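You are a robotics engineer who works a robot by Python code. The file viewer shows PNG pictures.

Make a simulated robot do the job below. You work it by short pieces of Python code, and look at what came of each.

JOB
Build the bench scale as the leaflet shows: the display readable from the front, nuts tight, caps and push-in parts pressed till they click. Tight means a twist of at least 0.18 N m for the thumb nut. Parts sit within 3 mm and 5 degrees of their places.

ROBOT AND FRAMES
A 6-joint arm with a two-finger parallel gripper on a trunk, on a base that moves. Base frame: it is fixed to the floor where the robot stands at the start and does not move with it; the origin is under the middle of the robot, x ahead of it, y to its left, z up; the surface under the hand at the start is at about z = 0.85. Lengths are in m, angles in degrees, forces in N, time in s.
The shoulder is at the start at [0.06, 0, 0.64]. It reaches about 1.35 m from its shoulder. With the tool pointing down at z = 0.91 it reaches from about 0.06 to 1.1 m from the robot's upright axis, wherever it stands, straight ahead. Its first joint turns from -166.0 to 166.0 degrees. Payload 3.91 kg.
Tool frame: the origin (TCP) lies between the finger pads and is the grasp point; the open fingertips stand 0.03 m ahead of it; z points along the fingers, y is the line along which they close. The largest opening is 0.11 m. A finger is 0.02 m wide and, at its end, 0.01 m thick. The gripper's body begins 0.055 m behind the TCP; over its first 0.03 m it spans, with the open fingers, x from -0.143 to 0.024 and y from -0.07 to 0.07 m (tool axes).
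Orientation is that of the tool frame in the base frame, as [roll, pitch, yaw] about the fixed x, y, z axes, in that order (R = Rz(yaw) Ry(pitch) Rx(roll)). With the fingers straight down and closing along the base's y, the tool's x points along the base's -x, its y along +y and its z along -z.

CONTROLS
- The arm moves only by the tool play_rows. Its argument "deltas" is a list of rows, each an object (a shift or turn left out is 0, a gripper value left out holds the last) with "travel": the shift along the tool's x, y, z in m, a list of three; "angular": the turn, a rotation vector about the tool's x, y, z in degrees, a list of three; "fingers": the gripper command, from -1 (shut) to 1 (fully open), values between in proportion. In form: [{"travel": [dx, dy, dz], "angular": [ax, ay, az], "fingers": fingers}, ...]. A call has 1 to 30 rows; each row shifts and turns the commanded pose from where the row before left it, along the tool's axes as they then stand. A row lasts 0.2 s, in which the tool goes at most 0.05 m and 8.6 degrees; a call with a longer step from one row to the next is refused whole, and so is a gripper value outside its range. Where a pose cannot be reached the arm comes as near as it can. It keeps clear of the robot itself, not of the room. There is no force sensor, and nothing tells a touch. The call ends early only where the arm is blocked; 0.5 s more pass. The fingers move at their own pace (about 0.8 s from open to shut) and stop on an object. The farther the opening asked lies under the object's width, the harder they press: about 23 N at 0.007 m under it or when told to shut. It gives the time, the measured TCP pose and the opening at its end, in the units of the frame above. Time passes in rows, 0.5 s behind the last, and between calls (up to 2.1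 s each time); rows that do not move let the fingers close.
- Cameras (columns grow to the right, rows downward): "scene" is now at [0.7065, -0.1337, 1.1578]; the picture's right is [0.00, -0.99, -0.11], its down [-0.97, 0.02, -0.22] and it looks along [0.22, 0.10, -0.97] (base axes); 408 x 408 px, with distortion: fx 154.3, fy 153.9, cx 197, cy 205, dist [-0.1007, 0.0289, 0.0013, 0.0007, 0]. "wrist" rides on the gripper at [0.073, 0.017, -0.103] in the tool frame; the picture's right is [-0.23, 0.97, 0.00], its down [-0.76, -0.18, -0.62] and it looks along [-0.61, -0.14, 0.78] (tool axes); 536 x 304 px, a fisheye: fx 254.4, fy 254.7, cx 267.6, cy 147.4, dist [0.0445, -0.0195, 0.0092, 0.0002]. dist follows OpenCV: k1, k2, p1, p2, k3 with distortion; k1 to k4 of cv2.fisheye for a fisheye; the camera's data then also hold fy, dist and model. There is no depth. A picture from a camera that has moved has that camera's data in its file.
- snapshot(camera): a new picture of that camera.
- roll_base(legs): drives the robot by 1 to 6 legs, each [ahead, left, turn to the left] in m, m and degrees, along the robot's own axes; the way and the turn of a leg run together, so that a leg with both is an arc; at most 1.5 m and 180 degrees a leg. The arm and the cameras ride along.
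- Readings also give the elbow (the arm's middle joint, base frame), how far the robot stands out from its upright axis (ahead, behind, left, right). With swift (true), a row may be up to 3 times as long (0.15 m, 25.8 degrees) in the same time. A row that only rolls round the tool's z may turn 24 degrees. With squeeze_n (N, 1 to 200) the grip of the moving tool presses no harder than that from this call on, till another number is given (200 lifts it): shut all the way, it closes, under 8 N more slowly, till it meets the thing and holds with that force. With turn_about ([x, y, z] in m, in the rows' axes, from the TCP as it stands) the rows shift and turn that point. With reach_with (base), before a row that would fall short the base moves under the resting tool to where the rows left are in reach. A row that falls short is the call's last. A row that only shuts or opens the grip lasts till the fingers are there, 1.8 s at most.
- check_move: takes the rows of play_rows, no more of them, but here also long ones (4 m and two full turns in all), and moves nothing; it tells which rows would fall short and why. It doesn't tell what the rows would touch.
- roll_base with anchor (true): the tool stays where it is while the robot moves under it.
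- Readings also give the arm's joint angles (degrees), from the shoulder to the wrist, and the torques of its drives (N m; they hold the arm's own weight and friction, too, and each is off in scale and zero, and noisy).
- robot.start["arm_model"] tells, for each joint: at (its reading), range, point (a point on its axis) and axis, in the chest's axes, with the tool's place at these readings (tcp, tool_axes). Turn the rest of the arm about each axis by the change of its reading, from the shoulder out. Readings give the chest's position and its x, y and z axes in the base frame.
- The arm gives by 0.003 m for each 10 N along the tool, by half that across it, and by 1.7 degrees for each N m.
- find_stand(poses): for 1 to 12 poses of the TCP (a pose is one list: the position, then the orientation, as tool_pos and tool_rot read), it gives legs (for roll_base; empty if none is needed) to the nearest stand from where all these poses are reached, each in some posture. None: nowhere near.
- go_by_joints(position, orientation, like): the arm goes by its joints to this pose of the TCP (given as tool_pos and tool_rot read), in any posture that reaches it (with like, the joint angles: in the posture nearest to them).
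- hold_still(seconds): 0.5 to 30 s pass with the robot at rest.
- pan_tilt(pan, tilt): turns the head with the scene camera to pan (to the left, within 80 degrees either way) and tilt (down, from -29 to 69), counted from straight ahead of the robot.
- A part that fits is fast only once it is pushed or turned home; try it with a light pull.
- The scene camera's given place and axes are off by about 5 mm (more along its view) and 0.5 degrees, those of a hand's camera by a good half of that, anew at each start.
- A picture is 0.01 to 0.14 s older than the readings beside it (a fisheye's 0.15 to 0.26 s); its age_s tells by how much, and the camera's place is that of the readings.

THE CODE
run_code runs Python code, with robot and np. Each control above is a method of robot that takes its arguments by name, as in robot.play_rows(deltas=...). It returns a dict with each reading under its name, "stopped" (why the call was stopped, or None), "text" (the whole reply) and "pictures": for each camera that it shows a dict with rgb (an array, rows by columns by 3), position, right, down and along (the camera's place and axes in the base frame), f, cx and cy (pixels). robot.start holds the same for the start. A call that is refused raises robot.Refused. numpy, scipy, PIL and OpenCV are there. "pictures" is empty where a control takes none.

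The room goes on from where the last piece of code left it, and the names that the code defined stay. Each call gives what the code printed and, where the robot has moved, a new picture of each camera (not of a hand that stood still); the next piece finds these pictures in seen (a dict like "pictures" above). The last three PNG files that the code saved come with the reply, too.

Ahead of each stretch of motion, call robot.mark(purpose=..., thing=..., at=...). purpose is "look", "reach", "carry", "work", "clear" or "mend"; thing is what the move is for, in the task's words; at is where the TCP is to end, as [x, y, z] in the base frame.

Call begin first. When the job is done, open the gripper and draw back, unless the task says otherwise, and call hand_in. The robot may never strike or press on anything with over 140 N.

Request:
begin()

```text
The code runs in /workdir/runs/start0.
time: 0.0
tool_pos: [0.5775, -0.1425, 1.1136]
tool_rot: [-180.0, 0.2, -180.0]
grip_width: 0.1098
joint angles: [15.5, -5.4, 0.0, 91.3, 0.1, 93.9, -15.5]
joint torques: [0.67, -18.62, 0.42, -20.93, 0.24, -0.03, -0.04]
elbow: [0.0504, 0.0021, 1.2335]
robot x, y, heading: [0.0006, -0.003, 0.1]
stands out: [0.721, 0.305, 0.305, 0.305]
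chest position: [0.0614, 0.0005, 0.6398]
chest axes: [[1.0, 0.0, -0.0025], [0.0, 1.0, 0.0004], [0.0025, -0.0004, 1.0]]
head pan, tilt: [6.1, -12.8]
at 0 s; pictures: scene, wrist
```

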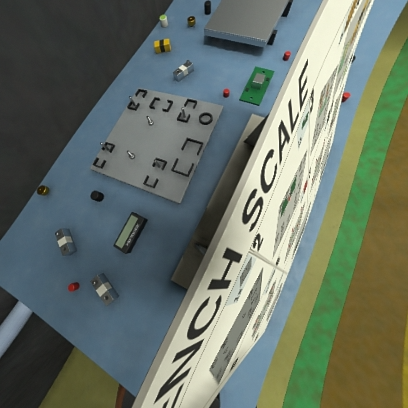

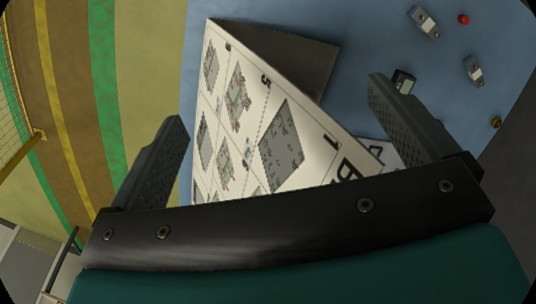

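```python
import numpy as np, cv2
from PIL import Image
s=robot.start
for k,v in s.items():
    if k=='pictures':
        for c,p in v.items():
            print(c,{kk:(vv if kk!='rgb' else vv.shape) for kk,vv in p.items()})
    else: print(k,v)
def save(img,name,sc=3):
    im=Image.fromarray(np.asarray(img).astype(np.uint8))
    im=im.resize((int(im.width*sc),int(im.height*sc)),Image.LANCZOS); im.save(name)
save(s['pictures']['scene']['rgb'],'a.png',3)
save(s['pictures']['wrist']['rgb'],'b.png',3)
print([m for m in dir(robot) if not m.startswith('_')])
```

```text
stopped None
text time: 0.0
tool_pos: [0.5775, -0.1425, 1.1136]
tool_rot: [-180.0, 0.2, -180.0]
grip_width: 0.1098
joint angles: [15.5, -5.4, 0.0, 91.3, 0.1, 93.9, -15.5]
joint torques: [0.67, -18.62, 0.42, -20.93, 0.24, -0.03, -0.04]
elbow: [0.0504, 0.0021, 1.2335]
robot x, y, heading: [0.0006, -0.003, 0.1]
stands out: [0.721, 0.305, 0.305, 0.305]
chest position: [0.0614, 0.0005, 0.6398]
chest axes: [[1.0, 0.0, -0.0025], [0.0, 1.0, 0.0004], [0.0025, -0.0004, 1.0]]
head pan, tilt: [6.1, -12.8]
time 0.0
tool_pos [0.5775, -0.1425, 1.1136]
tool_rot [-180.0, 0.2, -180.0]
grip_width 0.1098
joint angles [15.5, -5.4, 0.0, 91.3, 0.1, 93.9, -15.5]
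joint torques [0.67, -18.62, 0.42, -20.93, 0.24, -0.03, -0.04]
elbow [0.0504, 0.0021, 1.2335]
robot x, y, heading [0.0006, -0.003, 0.1]
stands out [0.721, 0.305, 0.305, 0.305]
chest position [0.0614, 0.0005, 0.6398]
chest axes [[1.0, 0.0, -0.0025], [0.0, 1.0, 0.0004], [0.0025, -0.0004, 1.0]]
head pan, tilt [6.1, -12.8]
scene {'position': array([ 0.7065, -0.1337,  1.1578]), 'right': array([ 4.000e-04, -9.943e-01, -1.069e-01]), 'down': array([-0.975 ,  0.0234, -0.221 ]), 'along': array([ 0.2223,  0.1043, -0.9694]), 'f': 154.3, 'cx': 197.0, 'cy': 205.0, 'fy': 153.9, 'dist': array([-0.1007,  0.0289,  0.0013,  0.0007,  0.    ]), 'model': 'radial', 'age_s': 0.045, 'rgb': (408, 408, 3)}
wrist {'position': array([ 0.5041, -0.1261,  1.2129]), 'right': array([ 2.269e-01,  9.739e-01, -9.000e-04]), 'down': array([ 0.7618, -0.1769,  0.6232]), 'along': array([ 0.6068, -0.1421, -0.782 ]), 'f': 254.4, 'cx': 267.6, 'cy': 147.4, 'fy': 254.7, 'dist': array([ 0.0445, -0.0195,  0.0092,  0.0002]), 'model': 'fisheye', 'age_s': 0.192, 'rgb': (304, 536, 3)}
arm_model {'at': [15.51, -5.43, 0.0, 91.31, 0.06, 93.93, -15.53], 'range': [[-164.0, 164.0], [-84.0, 118.0], [0.0, 0.0], [2.0, 147.0], [-164.0, 164.0], [-115.0, 115.0], [-172.0, 172.0]], 'point': [[-0.0012, 0.0002, -0.1493], [-0.0016, 0.0003, 0.0007], [-0.0182, 0.0048, 0.1777], [-0.0127, 0.0032, 0.5952], [0.1522, -0.0426, 0.6543], [0.5098, -0.1419, 0.682], [0.5102, -0.1419, 0.612]], 'axis': [[0.0025, -0.0004, -1.0], [0.2675, 0.9636, 0.0003], [0.0, 0.0, 0.0], [0.2675, 0.9636, 0.0003], [0.9609, -0.2668, 0.0744], [0.2674, 0.9636, 0.0013], [0.006, -0.0004, -1.0]], 'slides': [False, False, False, False, False, False, False], 'tcp': [0.511, -0.1419, 0.477], 'tool_axes': [[-1.0, -0.0003, -0.006], [-0.0003, 1.0, -0.0004], [0.006, -0.0004, -1.0]]}
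['Refused', 'start']
at 0 s; pictures: a.png, b.png
```

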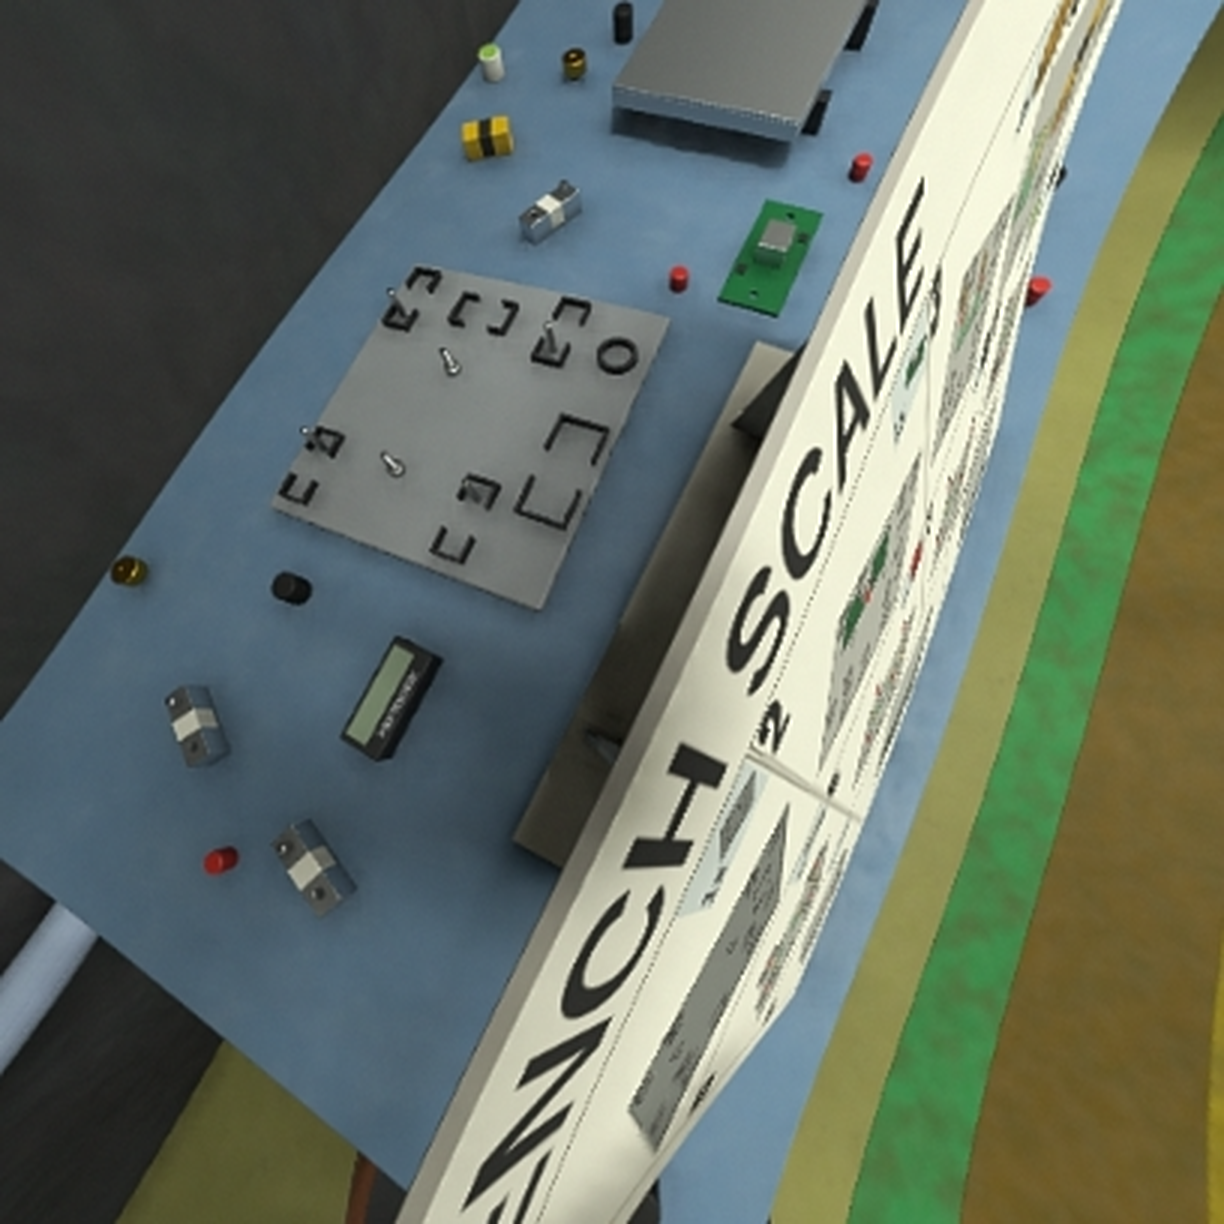

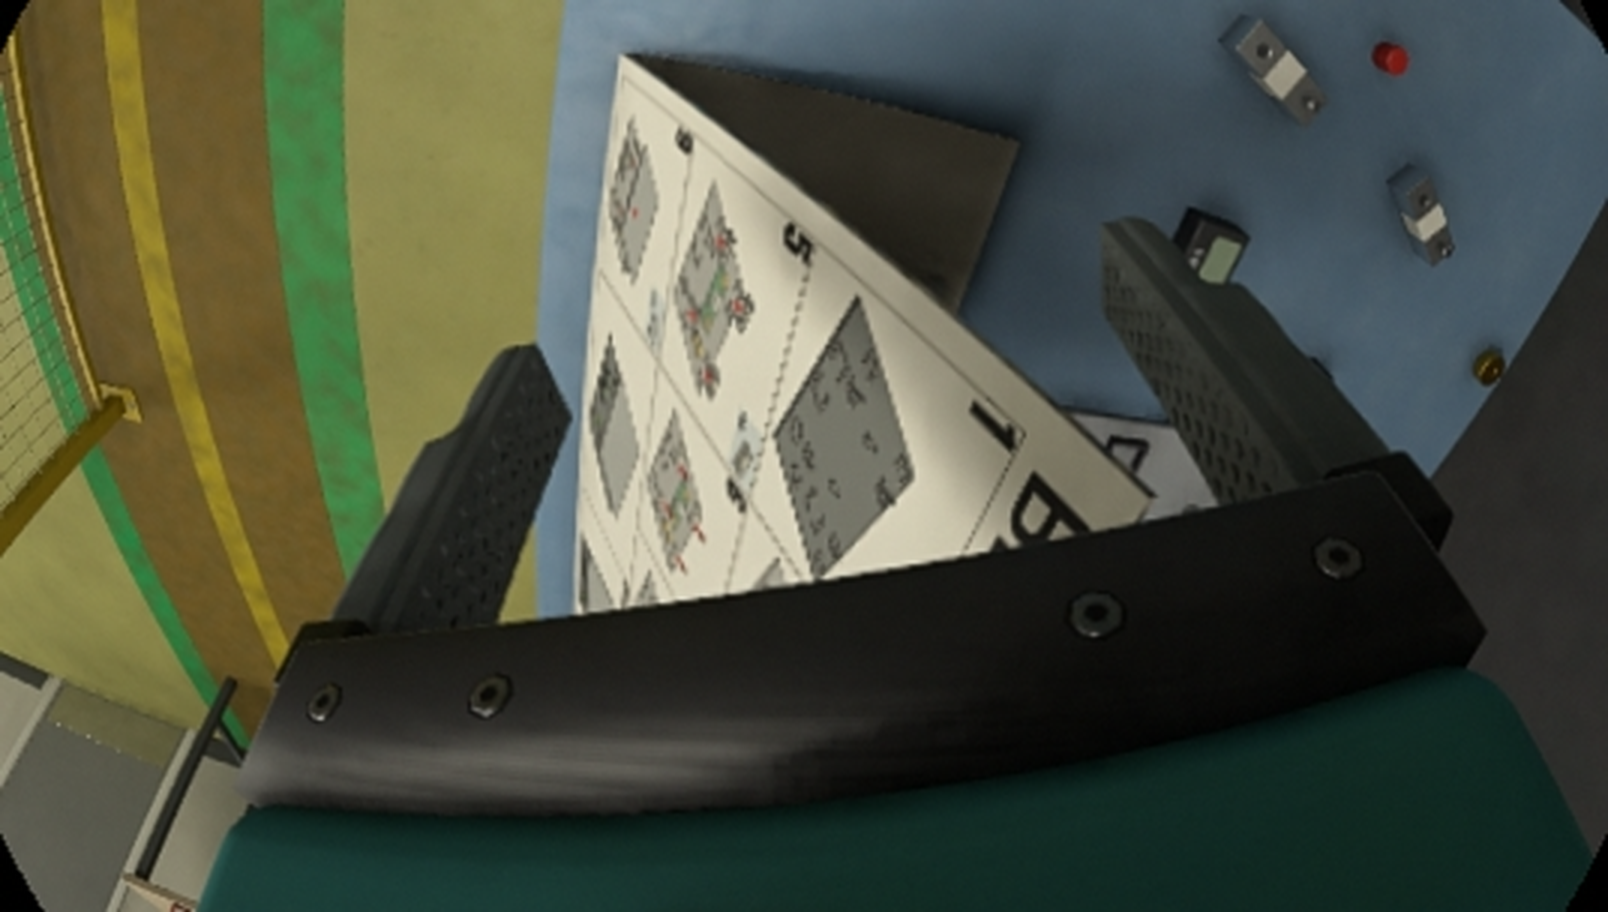

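```python
from scipy.spatial.transform import Rotation as Rot
from scipy.optimize import least_squares
from PIL import ImageDraw
np.set_printoptions(precision=4,suppress=True,linewidth=150)
def camR(c):
    R=np.stack([c['right'],c['down'],c['along']],1).astype(float)
    u,_,vt=np.linalg.svd(R); return u@vt
def proj(c,P):
    P=np.asarray(P,float); sh=P.shape[:-1]
    Q=(P.reshape(-1,3)-c['position'])@camR(c)
    d=c['dist']
    if c['model']=='fisheye':
        r=np.hypot(Q[:,0],Q[:,1]); th=np.arctan2(r,Q[:,2])
        td=th*(1+d[0]*th**2+d[1]*th**4+d[2]*th**6+d[3]*th**8)
        k=td/np.maximum(r,1e-12); x=Q[:,0]*k; y=Q[:,1]*k
        bad=th>1.5
    else:
        z=np.maximum(Q[:,2],1e-6); a=Q[:,0]/z; b=Q[:,1]/z; r2=a*a+b*b
        k=1+d[0]*r2+d[1]*r2**2+d[4]*r2**3
        x=a*k+2*d[2]*a*b+d[3]*(r2+2*a*a); y=b*k+d[2]*(r2+2*b*b)+2*d[3]*a*b
        bad=(Q[:,2]<=1e-4)|(r2>9)
    uv=np.stack([c['f']*x+c['cx'],c['fy']*y+c['cy']],1); uv[bad]=-1e4
    return uv.reshape(sh+(2,))
def ray(c,uv):
    uv=np.asarray(uv,float); sh=uv.shape[:-1]; uv=uv.reshape(-1,2); d=c['dist']
    x=(uv[:,0]-c['cx'])/c['f']; y=(uv[:,1]-c['cy'])/c['fy']
    if c['model']=='fisheye':
        td=np.hypot(x,y); th=td.copy()
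        for _ in range(30):
            f=th*(1+d[0]*th**2+d[1]*th**4+d[2]*th**6+d[3]*th**8)-td
            th-=f/(1+3*d[0]*th**2+5*d[1]*th**4+7*d[2]*th**6+9*d[3]*th**8)
        k=np.sin(th)/np.maximum(td,1e-12); Q=np.stack([x*k,y*k,np.cos(th)],1)
    else:
        a=x.copy(); b=y.copy()
        for _ in range(100):
            r2=a*a+b*b; k=1+d[0]*r2+d[1]*r2**2+d[4]*r2**3
            ex=a*k+2*d[2]*a*b+d[3]*(r2+2*a*a)-x; ey=b*k+d[2]*(r2+2*b*b)+2*d[3]*a*b-y
            a-=0.7*ex; b-=0.7*ey
        Q=np.stack([a,b,np.ones_like(a)],1); Q/=np.linalg.norm(Q,axis=1,keepdims=True)
    return (Q@camR(c).T).reshape(sh+(3,))
def onz(c,uv,z=0.85):
    r=ray(c,uv); t=(z-c['position'][2])/r[...,2]
    return c['position']+r*t[...,None]
def tri(obs):
    A=np.zeros((3,3)); b=np.zeros(3); rs=[]
    for c,uv in obs:
        r=ray(c,uv); M=np.eye(3)-np.outer(r,r); A+=M; b+=M@c['position']; rs.append((M,c['position']))
    P=np.linalg.solve(A,b)
    return P,[round(float(np.linalg.norm(M@(P-p)))*1000,1) for M,p in rs]
def warp(c,O,ex,ey,w,h,res):
    # picture of the plane O + u*ex + v*ey
    u,v=np.meshgrid(np.arange(w)*res,np.arange(h)*res)
    P=np.asarray(O)+u[...,None]*np.asarray(ex)+v[...,None]*np.asarray(ey)
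    uv=proj(c,P).astype(np.float32)
    return cv2.remap(c['rgb'],uv[...,0],uv[...,1],cv2.INTER_CUBIC)
S0=s['pictures']['scene']; W0=s['pictures']['wrist']
for n,a,b in [('redcap',(220/3,860/3),(1390/3,57/3)),('brass',(128/3,571/3),(1488/3,366/3)),('footcorner',(514/3,840/3),(1018/3,140/3)),('cellhole',(318/3,893/3),(1263/3,50/3))]:
    print(n,tri([(S0,a),(W0,b)]))
print('leaflet bottom near corner',onz(W0,(620/3,55/3)))
print('table edge',onz(W0,[(566/3,0),(540/3,330/3),(540/3,600/3)]),onz(S0,[(775/3,1220/3),(950/3,700/3),(1224/3,0)]))
print('table far edge',onz(S0,[(0,722/3),(250/3,360/3),(520/3,0)]))
print('table end',onz(S0,[(0,857/3),(405/3,1185/3)]))
img=warp(S0,[1.6,0.6,0.85],[0,-1,0],[-1,0,0],1300,1300,0.001)
im=Image.fromarray(img); d=ImageDraw.Draw(im)
for i in range(14):
    d.line([(i*100,0),(i*100,1300)],fill=(255,255,0),width=1); d.text((i*100+2,2),'%.1f'%(0.6-i*.1),fill=(255,255,255))
    d.line([(0,i*100),(1300,i*100)],fill=(255,255,0),width=1); d.text((2,i*100+2),'%.1f'%(1.6-i*.1),fill=(255,255,255))
im.save('a.png')
```

```text
redcap (array([0.6017, 0.1743, 0.8449]), [1.8, 1.8])
brass (array([0.8289, 0.3124, 0.8484]), [2.5, 2.5])
footcorner (array([ 0.6281, -0.0472,  0.843 ]), [1.7, 1.7])
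cellhole (array([0.5914, 0.0811, 0.8594]), [1.5, 1.5])
leaflet bottom near corner [ 0.5429 -0.2226  0.85  ]
table edge [[ 0.51   -0.2389  0.85  ]
 [ 0.6732 -0.3184  0.85  ]
 [ 0.8913 -0.4249  0.85  ]] [[ 0.4379 -0.2007  0.85  ]
 [ 0.7159 -0.3315  0.85  ]
 [ 1.2742 -0.6104  0.85  ]]
table far edge [[ 0.6985  0.3944  0.85  ]
 [ 1.0359  0.2273  0.85  ]
 [ 1.5135 -0.0167  0.85  ]]
table end [[0.5988 0.3543 0.85  ]
 [0.4319 0.0109 0.85  ]]
at 0 s; pictures: a.png
```

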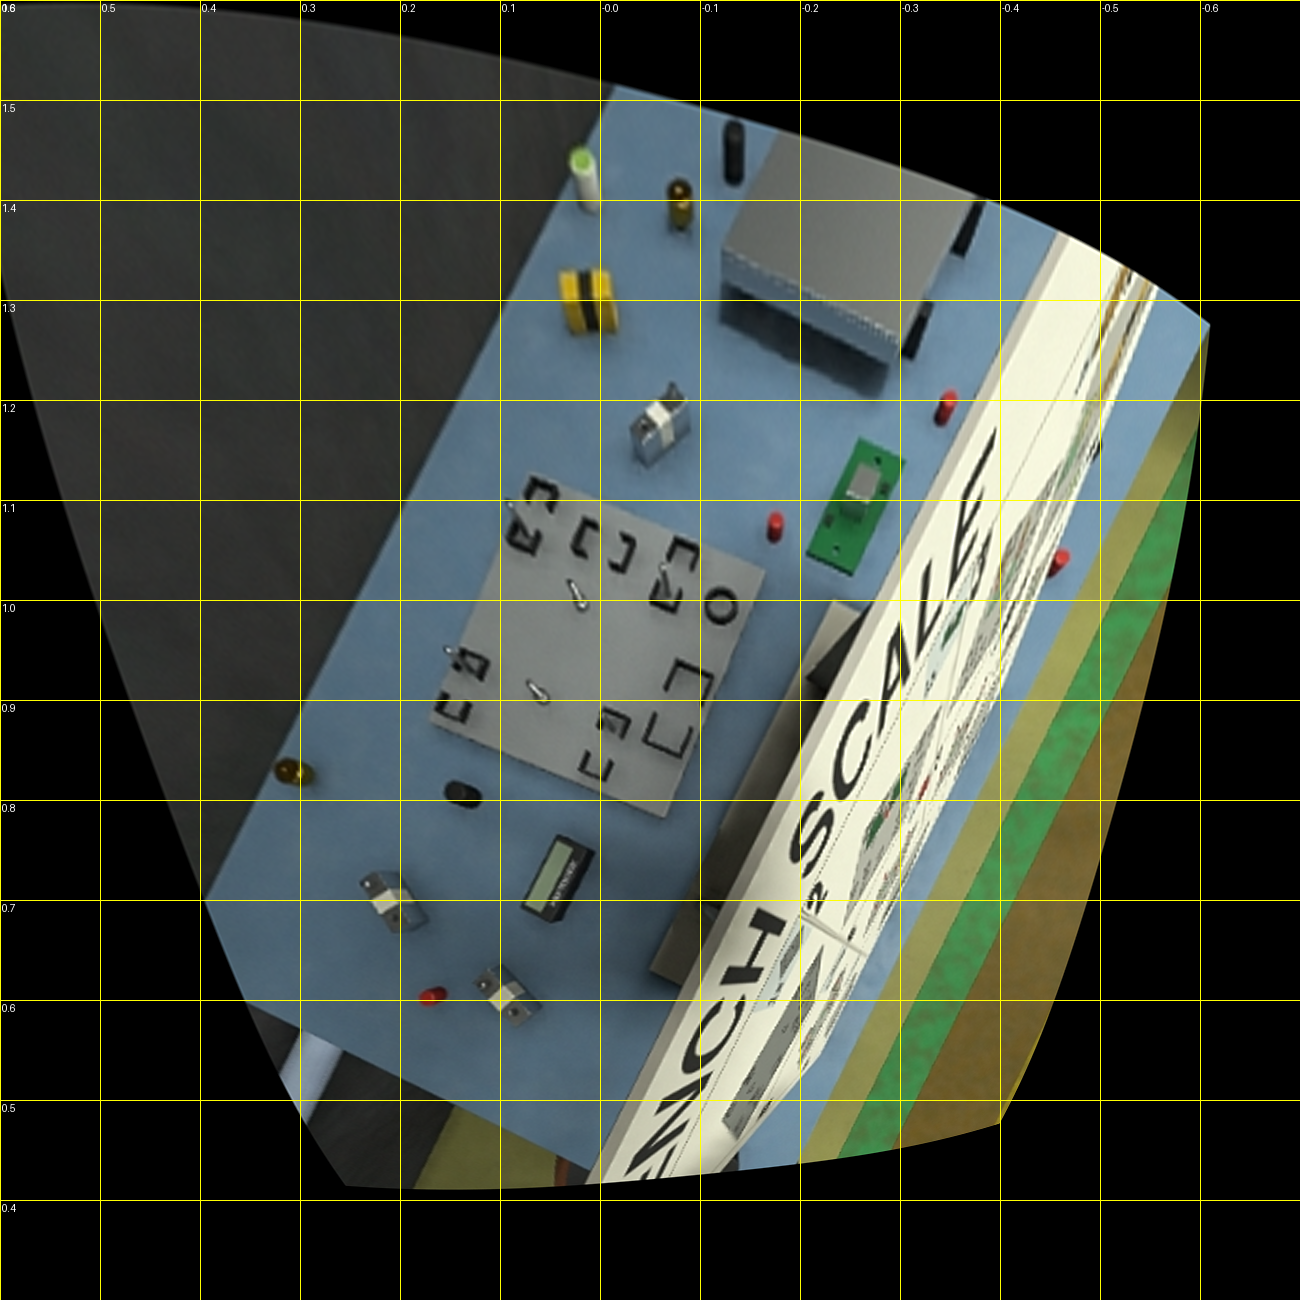

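```python
a=np.radians(-26.3)
U=np.array([np.cos(a),np.sin(a),0]); V=np.array([-np.sin(a),np.cos(a),0]); Z=np.array([0,0,1.])
def uvz(P): P=np.asarray(P); return np.stack([P@U,P@V,P@Z],-1)
def B(u,v,z): return u*U+v*V+z*Z
for n,a_,b_ in [('5',(703,1095),(797,243)),('6',(833,783),(737,497)),('p1 left',(655,1150),(858,297)),('p1 top',(630,1108),(915,478)),('p1 right',(787,803),(818,578))]:
    P,e=tri([(S0,np.array(a_)/3),(W0,np.array(b_)/3)]); print(n,uvz(P),e)
print('corner',uvz(onz(W0,(620/3,55/3),0.843)))
print('edge',uvz(onz(W0,[(566/3,0),(540/3,330/3),(540/3,600/3)],0.843)),uvz(onz(S0,[(775/3,1220/3),(950/3,700/3),(1224/3,0)],0.843)))
print('back',uvz(onz(S0,[(0,722/3),(250/3,360/3),(520/3,0)],0.843)))
print('fence foot',uvz(onz(W0,[(120/3,400/3),(10/3,60/3),(230/3,740/3),(140/3,880/3)],0)))
print('stripes',uvz(onz(W0,[(345/3,100/3),(265/3,100/3),(120/3,100/3)],0)))
print('wall',uvz(onz(S0,[(222/3,1040/3),(120/3,1220/3)],0)))
for c in (S0,W0):
    r=ray(c,(1150/3,495/3))
Rt=Rot.from_euler('xyz',s['tool_rot'],degrees=True).as_matrix()
for c in (S0,W0): print(Rt.T@(c['position']-s['tool_pos']), Rt.T@camR(c))
```

```text
5 [0.5996 0.1294 0.9991] [0.5, 0.5]
6 [0.701  0.1306 1.0035] [0.5, 0.5]
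p1 left [0.5995 0.1463 1.0271] [0.8, 0.8]
p1 top [0.6288 0.1669 1.0641] [1.6, 1.6]
p1 right [0.6898 0.1572 1.0483] [0.7, 0.7]
corner [0.5869 0.0397 0.843 ]
edge [[0.5641 0.0099 0.843 ]
 [0.7491 0.011  0.843 ]
 [0.9966 0.0121 0.843 ]] [[0.4767 0.01   0.843 ]
 [0.7908 0.0161 0.843 ]
 [1.4291 0.0133 0.843 ]]
back [[0.4459 0.6737 0.843 ]
 [0.831  0.6734 0.843 ]
 [1.3795 0.6661 0.843 ]]
fence foot [[ 1.7145 -1.4017  0.    ]
 [ 0.837  -1.5096  0.    ]
 [ 3.6229 -1.7117  0.    ]
 [ 8.4361 -4.8666  0.    ]]
stripes [[ 0.8994 -0.6048  0.    ]
 [ 0.9109 -0.7792  0.    ]
 [ 0.9243 -1.1599  0.    ]]
wall [[-0.4893  0.7811  0.    ]
 [-0.8291  0.7731  0.    ]]
[-0.1292  0.0088 -0.0437] [[-0.      0.9758 -0.2189]
 [-0.9943  0.0234  0.1043]
 [ 0.1069  0.2176  0.9702]]
[ 0.0731  0.0164 -0.0996] [[-0.2269 -0.7639 -0.6041]
 [ 0.9739 -0.1769 -0.1421]
 [ 0.0017 -0.6206  0.7842]]
at 0 s; pictures: none, as the robot has not moved
```

```python
from scipy.spatial.transform import Slerp
LOG=[]; ST={}
def Rof(r): return Rot.from_euler('xyz',r['tool_rot'],degrees=True).as_matrix()
def note(r):
    ST['r']=r; ST['p']=np.array(r['tool_pos'],float); ST['R']=Rof(r); LOG.append(r); return r
note(s); ST['cp']=ST['p'].copy(); ST['cR']=ST['R'].copy(); ST['f']=1.0
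def brief(r=None):
    r=r or ST['r']
    print('t',r['time'],'stopped',r['stopped'],'uvz',uvz(r['tool_pos']),'rot',r['tool_rot'],'w',r['grip_width'])
    print('  q',r['joint angles'],'tau',r['joint torques'],'err mm',np.round((ST['p']-ST['cp'])*1000,1),'deg',np.round(np.degrees(Rot.from_matrix(ST['R']@ST['cR'].T).as_rotvec()),2))
def plan(wps,step=0.045,astep=8.0,rnd=0.04,ease=True,p0=None,R0=None,f0=None):
    # wps: list of (pos, R or None, fingers or None); gives poses along a rounded path
    P=[ST['cp'] if p0 is None else p0]; Rs=[ST['cR'] if R0 is None else R0]; F=[ST['f'] if f0 is None else f0]
    for w in wps:
        P.append(np.array(w[0],float)); Rs.append(Rs[-1] if len(w)<2 or w[1] is None else w[1]); F.append(F[-1] if len(w)<3 or w[2] is None else w[2])
    P=np.array(P); n=len(P); sl=Slerp(np.arange(n),Rot.from_matrix(np.array(Rs)))
    t=np.linspace(0,n-1,(n-1)*200+1); X=np.stack([np.interp(t,np.arange(n),P[:,k]) for k in range(3)],1)
    L=np.linalg.norm(np.diff(P,axis=0),axis=1)
    for i in range(1,n-1):
        d=min(rnd,0.45*L[i-1],0.45*L[i])
        if d<1e-4: continue
        ta=i-d/L[i-1]; tb=i+d/L[i]; A=P[i]+(P[i-1]-P[i])*d/L[i-1]; C=P[i]+(P[i+1]-P[i])*d/L[i]
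        m=(t>=ta)&(t<=tb); q=np.where(t[m]<i,0.5*(t[m]-ta)/(i-ta),0.5+0.5*(t[m]-i)/(tb-i))[:,None]
        X[m]=(1-q)**2*A+2*q*(1-q)*P[i]+q**2*C
    RR=sl(t); da=np.degrees((RR[:-1].inv()*RR[1:]).magnitude()); dl=np.linalg.norm(np.diff(X,axis=0),axis=1)
    c=np.r_[0,np.cumsum(np.maximum(np.maximum(dl/step,da/astep),1e-9))]
    T=c[-1]
    if ease and T>1.2:
        N=int(np.ceil(T+1.0)); w=np.ones(N); w[0]=0.6; w[-1]=0.4
    else:
        N=max(1,int(np.ceil(T-1e-6))); w=np.ones(N)
    cs=np.cumsum(w)/w.sum()*T; tt=np.clip(np.interp(cs,c,t),0,n-1); tt[-1]=n-1
    return [(np.array([np.interp(x,t,X[:,k]) for k in range(3)]),sl(x).as_matrix(),float(np.interp(x,np.arange(n),F))) for x in tt]
def torows(poses,p=None,R=None):
    p=ST['cp'] if p is None else p; R=ST['cR'] if R is None else R; rows=[]
    for q,Q,f in poses:
        rows.append({'travel':[float(x) for x in R.T@(q-p)],'angular':[float(x) for x in np.degrees(Rot.from_matrix(R.T@Q).as_rotvec())],'fingers':float(np.clip(f,-1,1))}); p,R=q,Q
    return rows
def play(poses,**kw):
    for i in range(0,len(poses),30):
        ch=poses[i:i+30]; r=note(robot.play_rows(deltas=torows(ch),**kw))
        ST['cp'],ST['cR'],ST['f']=ch[-1][0].copy(),ch[-1][1].copy(),ch[-1][2]
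        if r['stopped']:
            print('STOPPED',r['stopped']); break
    return r
def go(wps,**kw):
    pk={k:kw.pop(k) for k in ('step','astep','rnd','ease') if k in kw}
    return play(plan(wps,**pk),**kw)
def mark(p,t,at): robot.mark(purpose=p,thing=t,at=[float(x) for x in at])
tgt=B(0.588,-0.045,0.986)
ps=plan([(B(0.578,0.02,1.115),),(tgt,)])
print(robot.check_move(deltas=torows(ps))['text'])
mark('look','leaflet',tgt)
r=play(ps); brief()
print({k:v for k,v in r['pictures']['scene'].items() if k!='rgb'} if r['pictures'] else None)
r=note(robot.pan_tilt(pan=57,tilt=-22)); print(r['text'])
print({k:v for k,v in r['pictures']['scene'].items() if k!='rgb'} if r['pictures'] else None)
```

```text
every row is in reach
t 2.8 stopped None uvz [ 0.5854 -0.0462  0.9863] rot [179.9, 0.1, -180.0] w 0.1098
  q [34.2, -5.8, 0.0, 104.9, 0.1, 80.8, -34.2] tau [0.32, -18.26, 0.36, -21.47, 0.16, 0.06, 0.0] err mm [-2.9  0.1  0.3] deg [0.1 0.1 0. ]
None
time: 4.4
tool_pos: [0.5043, -0.3009, 0.9863]
tool_rot: [179.9, 0.1, -180.0]
grip_width: 0.1098
joint angles: [34.2, -5.8, 0.0, 104.9, 0.1, 80.8, -34.2]
joint torques: [0.51, -18.24, 0.51, -21.19, 0.19, 0.09, 0.01]
elbow: [0.0474, 0.0072, 1.2337]
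robot x, y, heading: [0.0006, -0.003, 0.1]
stands out: [0.661, 0.305, 0.305, 0.371]
chest position: [0.0613, 0.0002, 0.6398]
chest axes: [[1.0, 0.0, -0.0023], [0.0, 1.0, 0.0009], [0.0023, -0.0009, 1.0]]
head pan, tilt: [57.1, -22.0]
None
at 4 s; pictures: scene, wrist
```

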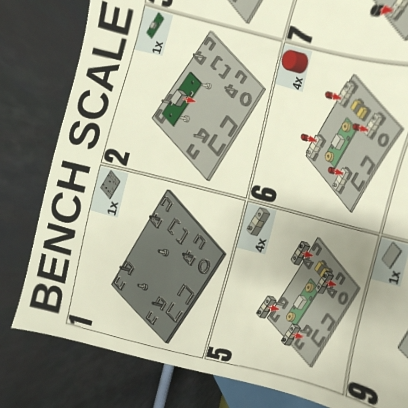

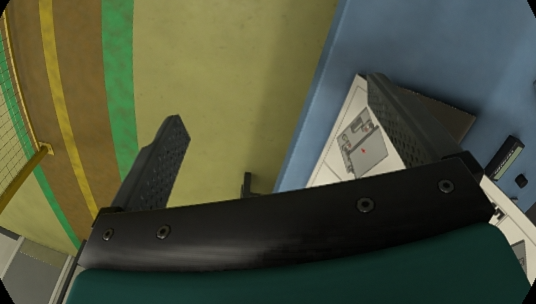

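```python
PICS={}
def snap(cam,n=4):
    cs=[robot.snapshot(camera=cam)['pictures'][cam] for _ in range(n)]
    c=dict(cs[-1]); c['rgb']=np.mean([x['rgb'].astype(np.float32) for x in cs],0).round().astype(np.uint8)
    c['position']=np.mean([x['position'] for x in cs],0)
    return c
c=snap('scene',6); PICS['L1']=c
print({k:v for k,v in c.items() if k!='rgb'})
Wd=0.5*V+0.866*Z
def leaf(c,u0,u1,s0,s1,res=0.0002):
    O=B(u0,0.04,0.843)+s1*Wd
    return warp(c,O,U,-Wd,int((u1-u0)/res),int((s1-s0)/res),res)
Image.fromarray(leaf(c,0.57,0.85,0.0,0.32,0.0002)).save('a.png')
```

```text
{'position': array([ 0.6478, -0.2359,  1.0745]), 'right': array([ 0.0002, -0.5426, -0.84  ]), 'down': array([-0.927 ,  0.3151, -0.2037]), 'along': array([ 0.3752,  0.7787, -0.5029]), 'f': 154.3, 'cx': 197.0, 'cy': 205.0, 'fy': 153.9, 'dist': array([-0.1007,  0.0289,  0.0013,  0.0007,  0.    ]), 'model': 'radial', 'age_s': 0.034}
at 4 s; pictures: a.png
```

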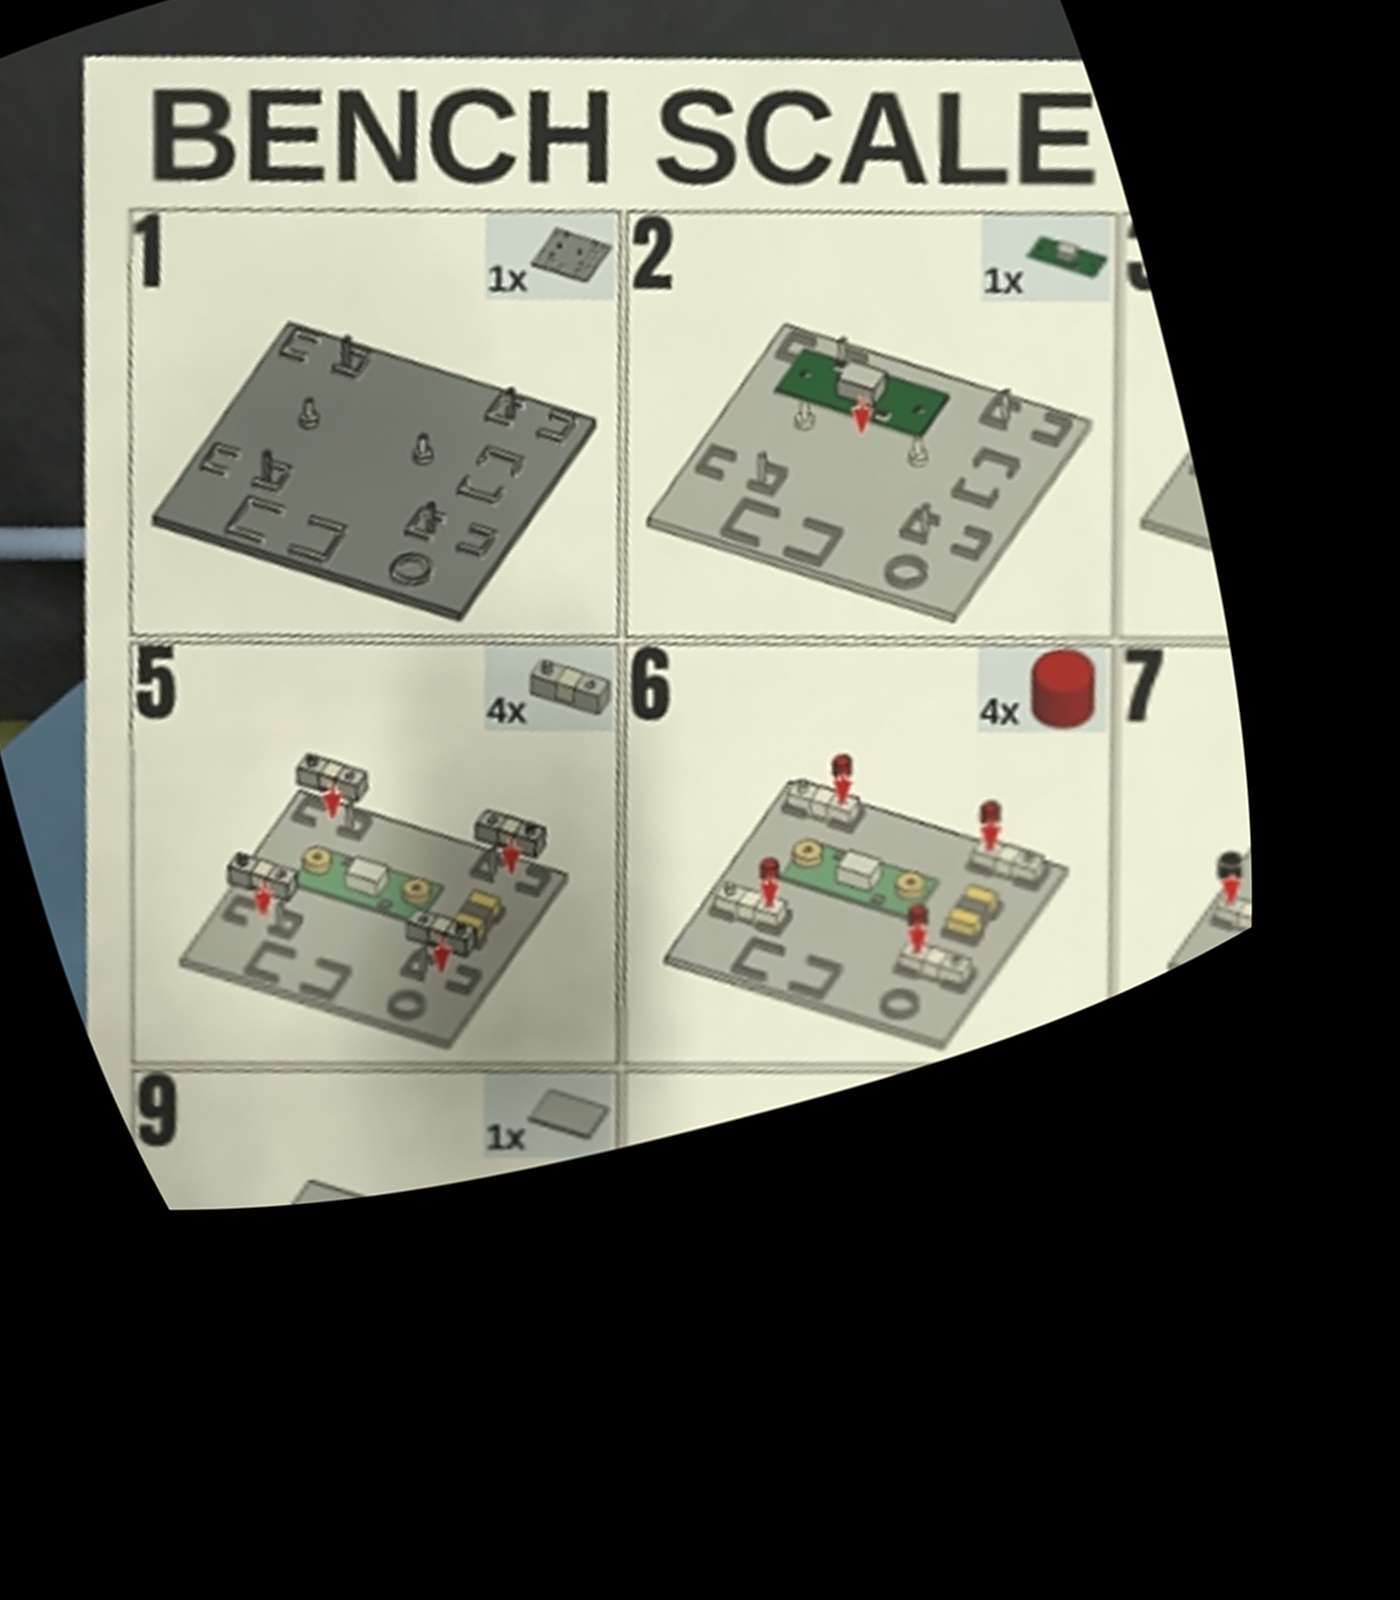

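```python
Image.fromarray(leaf(c,0.595,0.795,0.105,0.28,0.00013)).save('a.png')
r=note(robot.pan_tilt(pan=25,tilt=-12))
c=snap('scene',6); PICS['L2']=c
print({k:v for k,v in c.items() if k!='rgb'})
Image.fromarray(leaf(c,0.57,0.90,0.0,0.22,0.0002)).save('b.png')
```

```text
{'position': array([ 0.6334, -0.2642,  1.0383]), 'right': array([ 0.0002, -0.9054, -0.4246]), 'down': array([-0.9782,  0.088 , -0.1883]), 'along': array([ 0.2079,  0.4153, -0.8856]), 'f': 154.3, 'cx': 197.0, 'cy': 205.0, 'fy': 153.9, 'dist': array([-0.1007,  0.0289,  0.0013,  0.0007,  0.    ]), 'model': 'radial', 'age_s': 0.037}
at 6 s; pictures: scene, wrist, a.png, b.png
```

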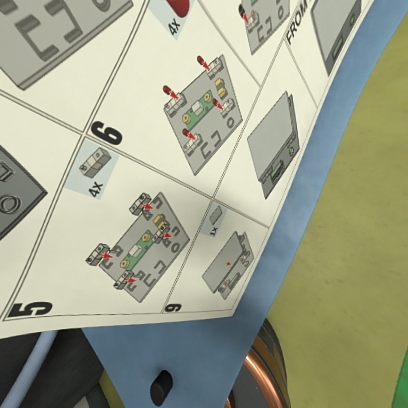

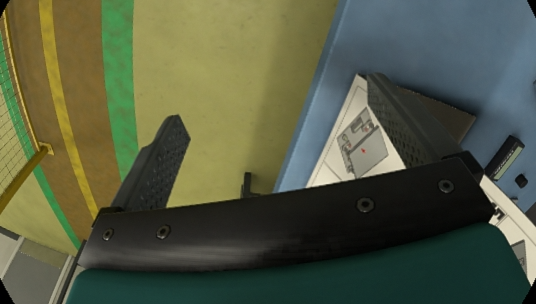

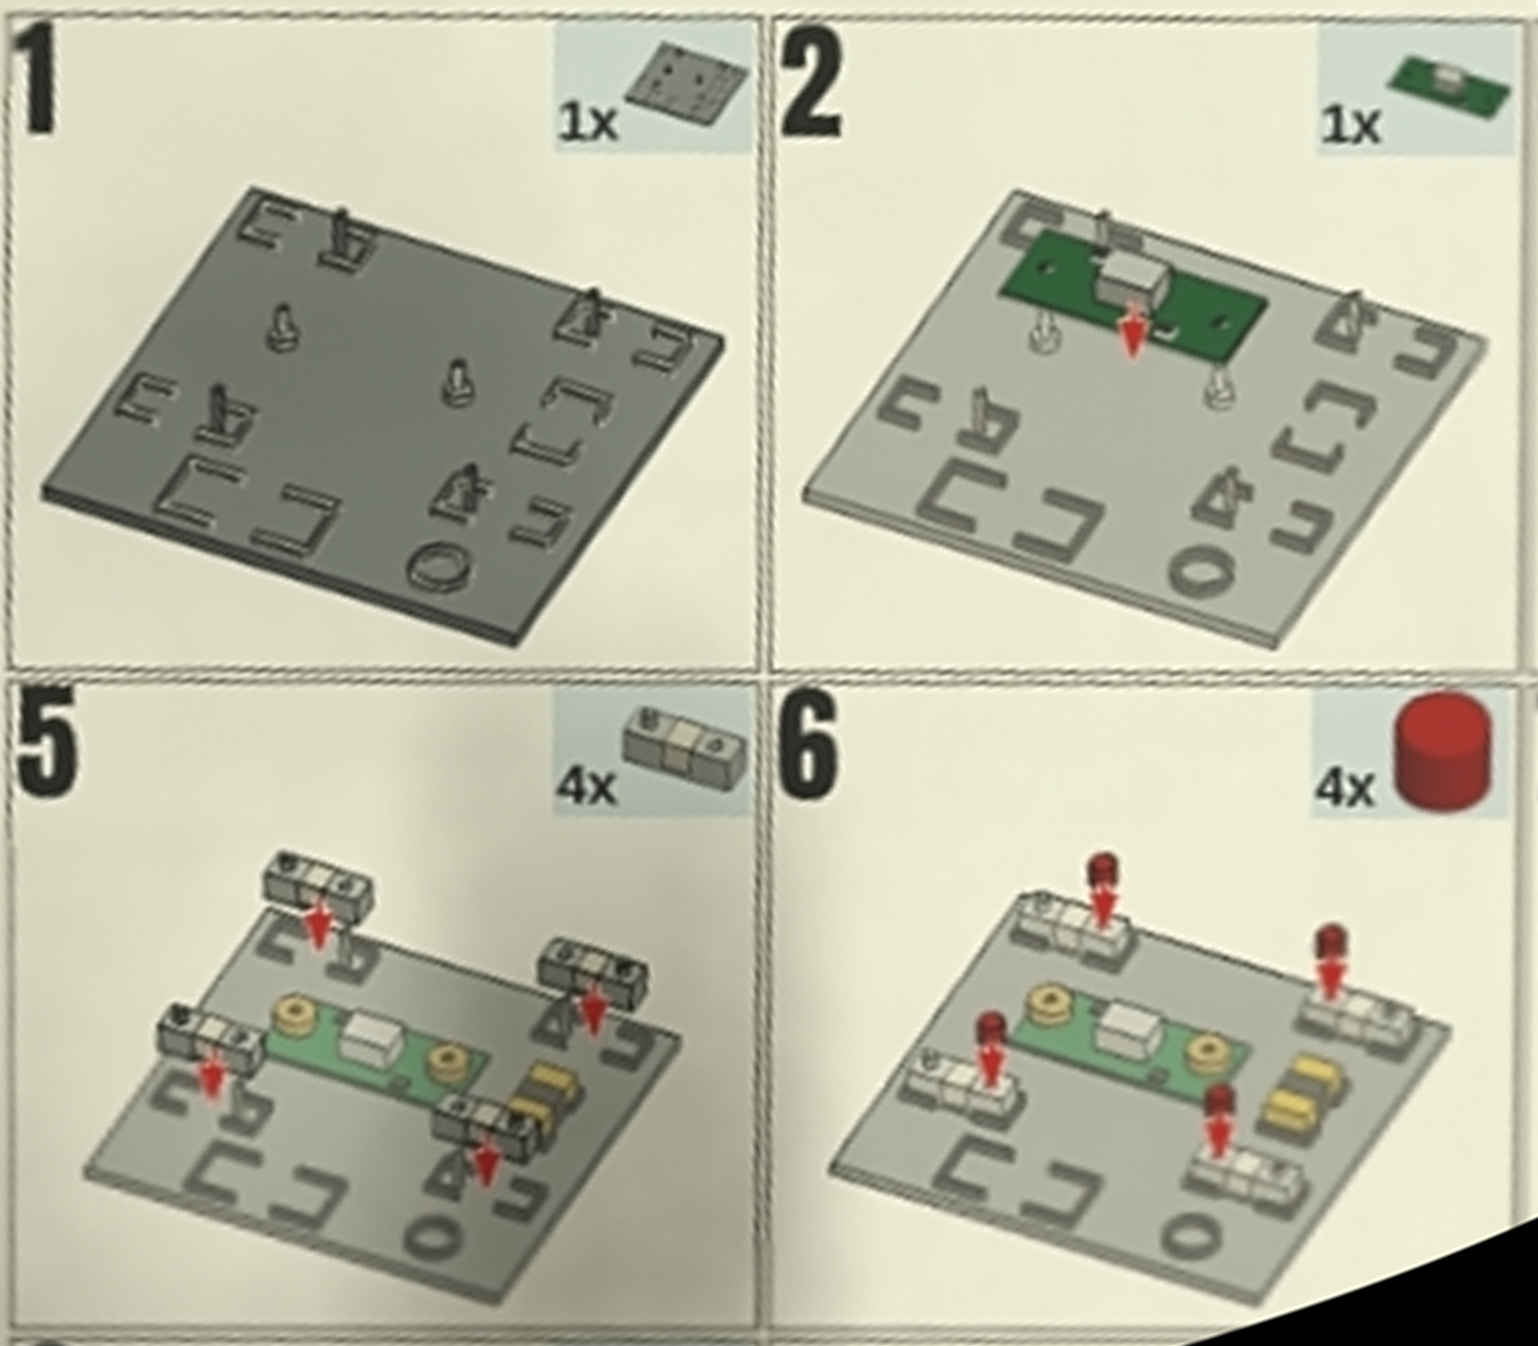

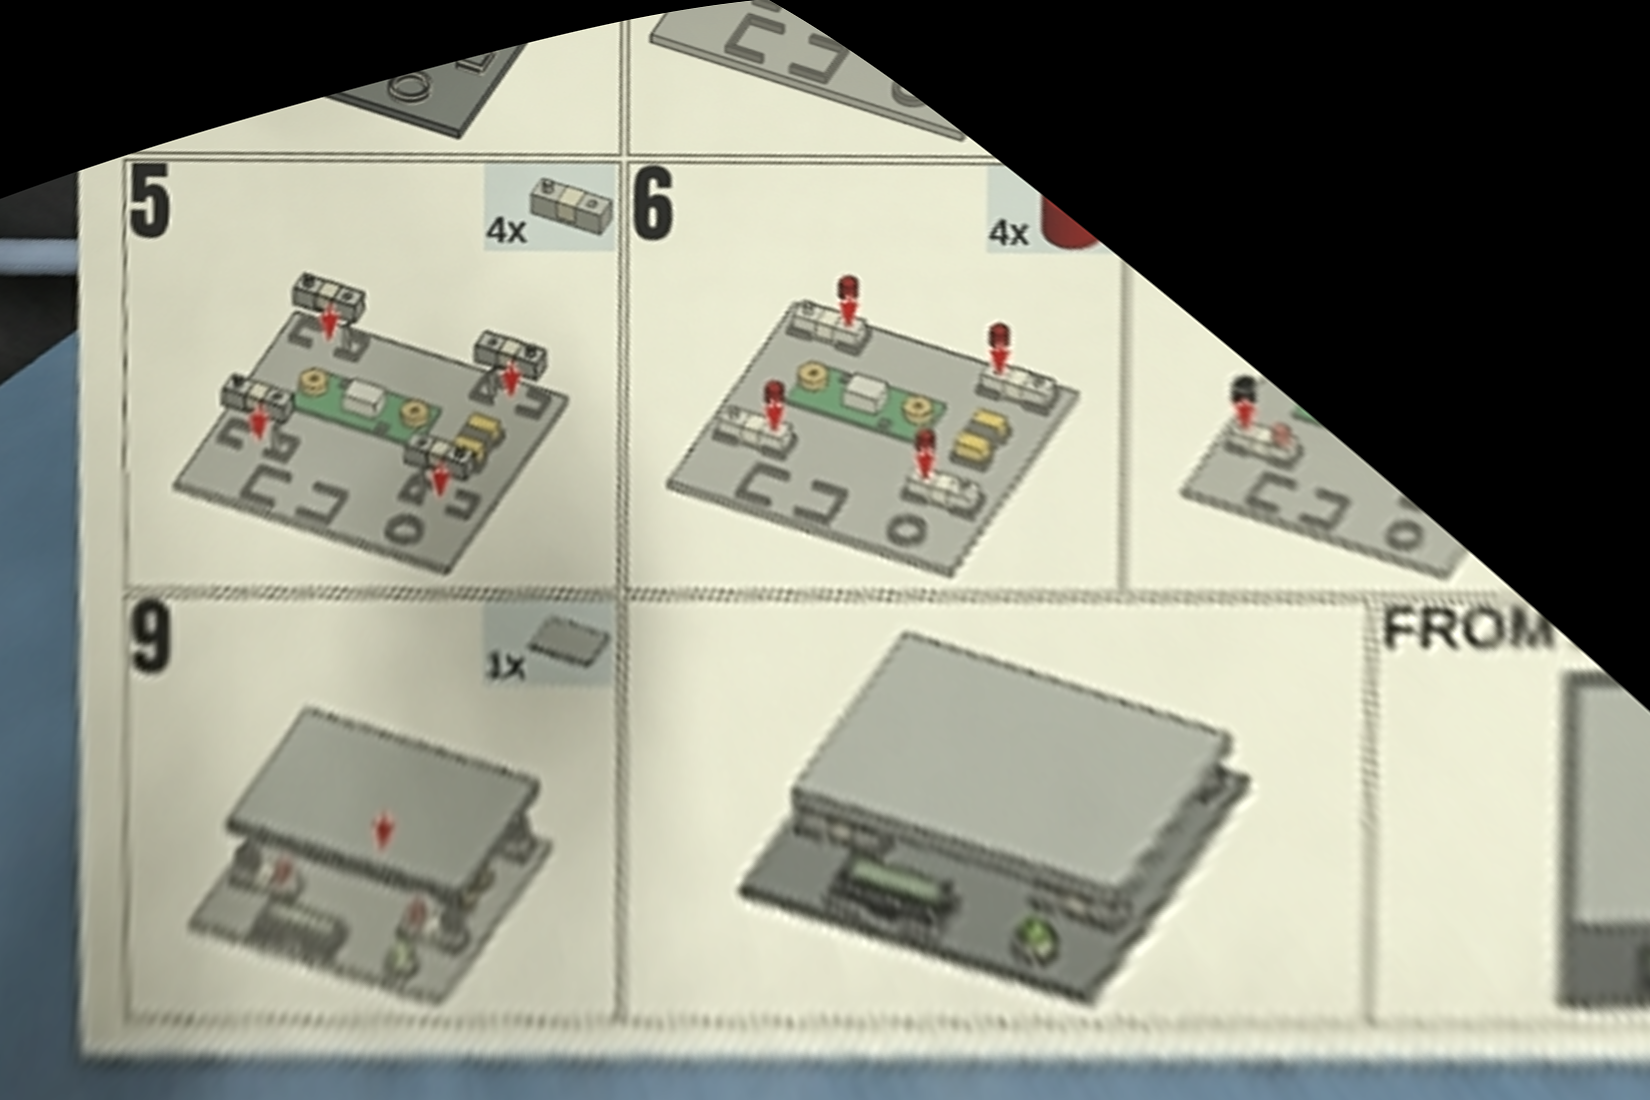

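```python
tgt=B(0.79,-0.078,0.955)
mark('look','leaflet',tgt)
r=go([(tgt,)]); brief()
r=note(robot.pan_tilt(pan=50,tilt=-21))
c=snap('scene',6); PICS['L3']=c; PICS['L3w']=snap('wrist',4)
print(uvz(c['position']))
Image.fromarray(leaf(c,0.76,1.02,0.0,0.31,0.00018)).save('a.png')
```

```text
t 7.4 stopped None uvz [ 0.7895 -0.0783  0.9539] rot [179.9, -0.1, -179.9] w 0.1098
  q [34.5, 14.2, 0.0, 84.8, 0.1, 80.9, -34.5] tau [0.53, -37.72, 0.61, -21.64, 0.06, 0.02, 0.01] err mm [-0.6 -0.  -1.1] deg [0.1 0.3 0.1]
[0.8889 0.0379 1.0346]
at 9 s; pictures: scene, wrist, a.png
```

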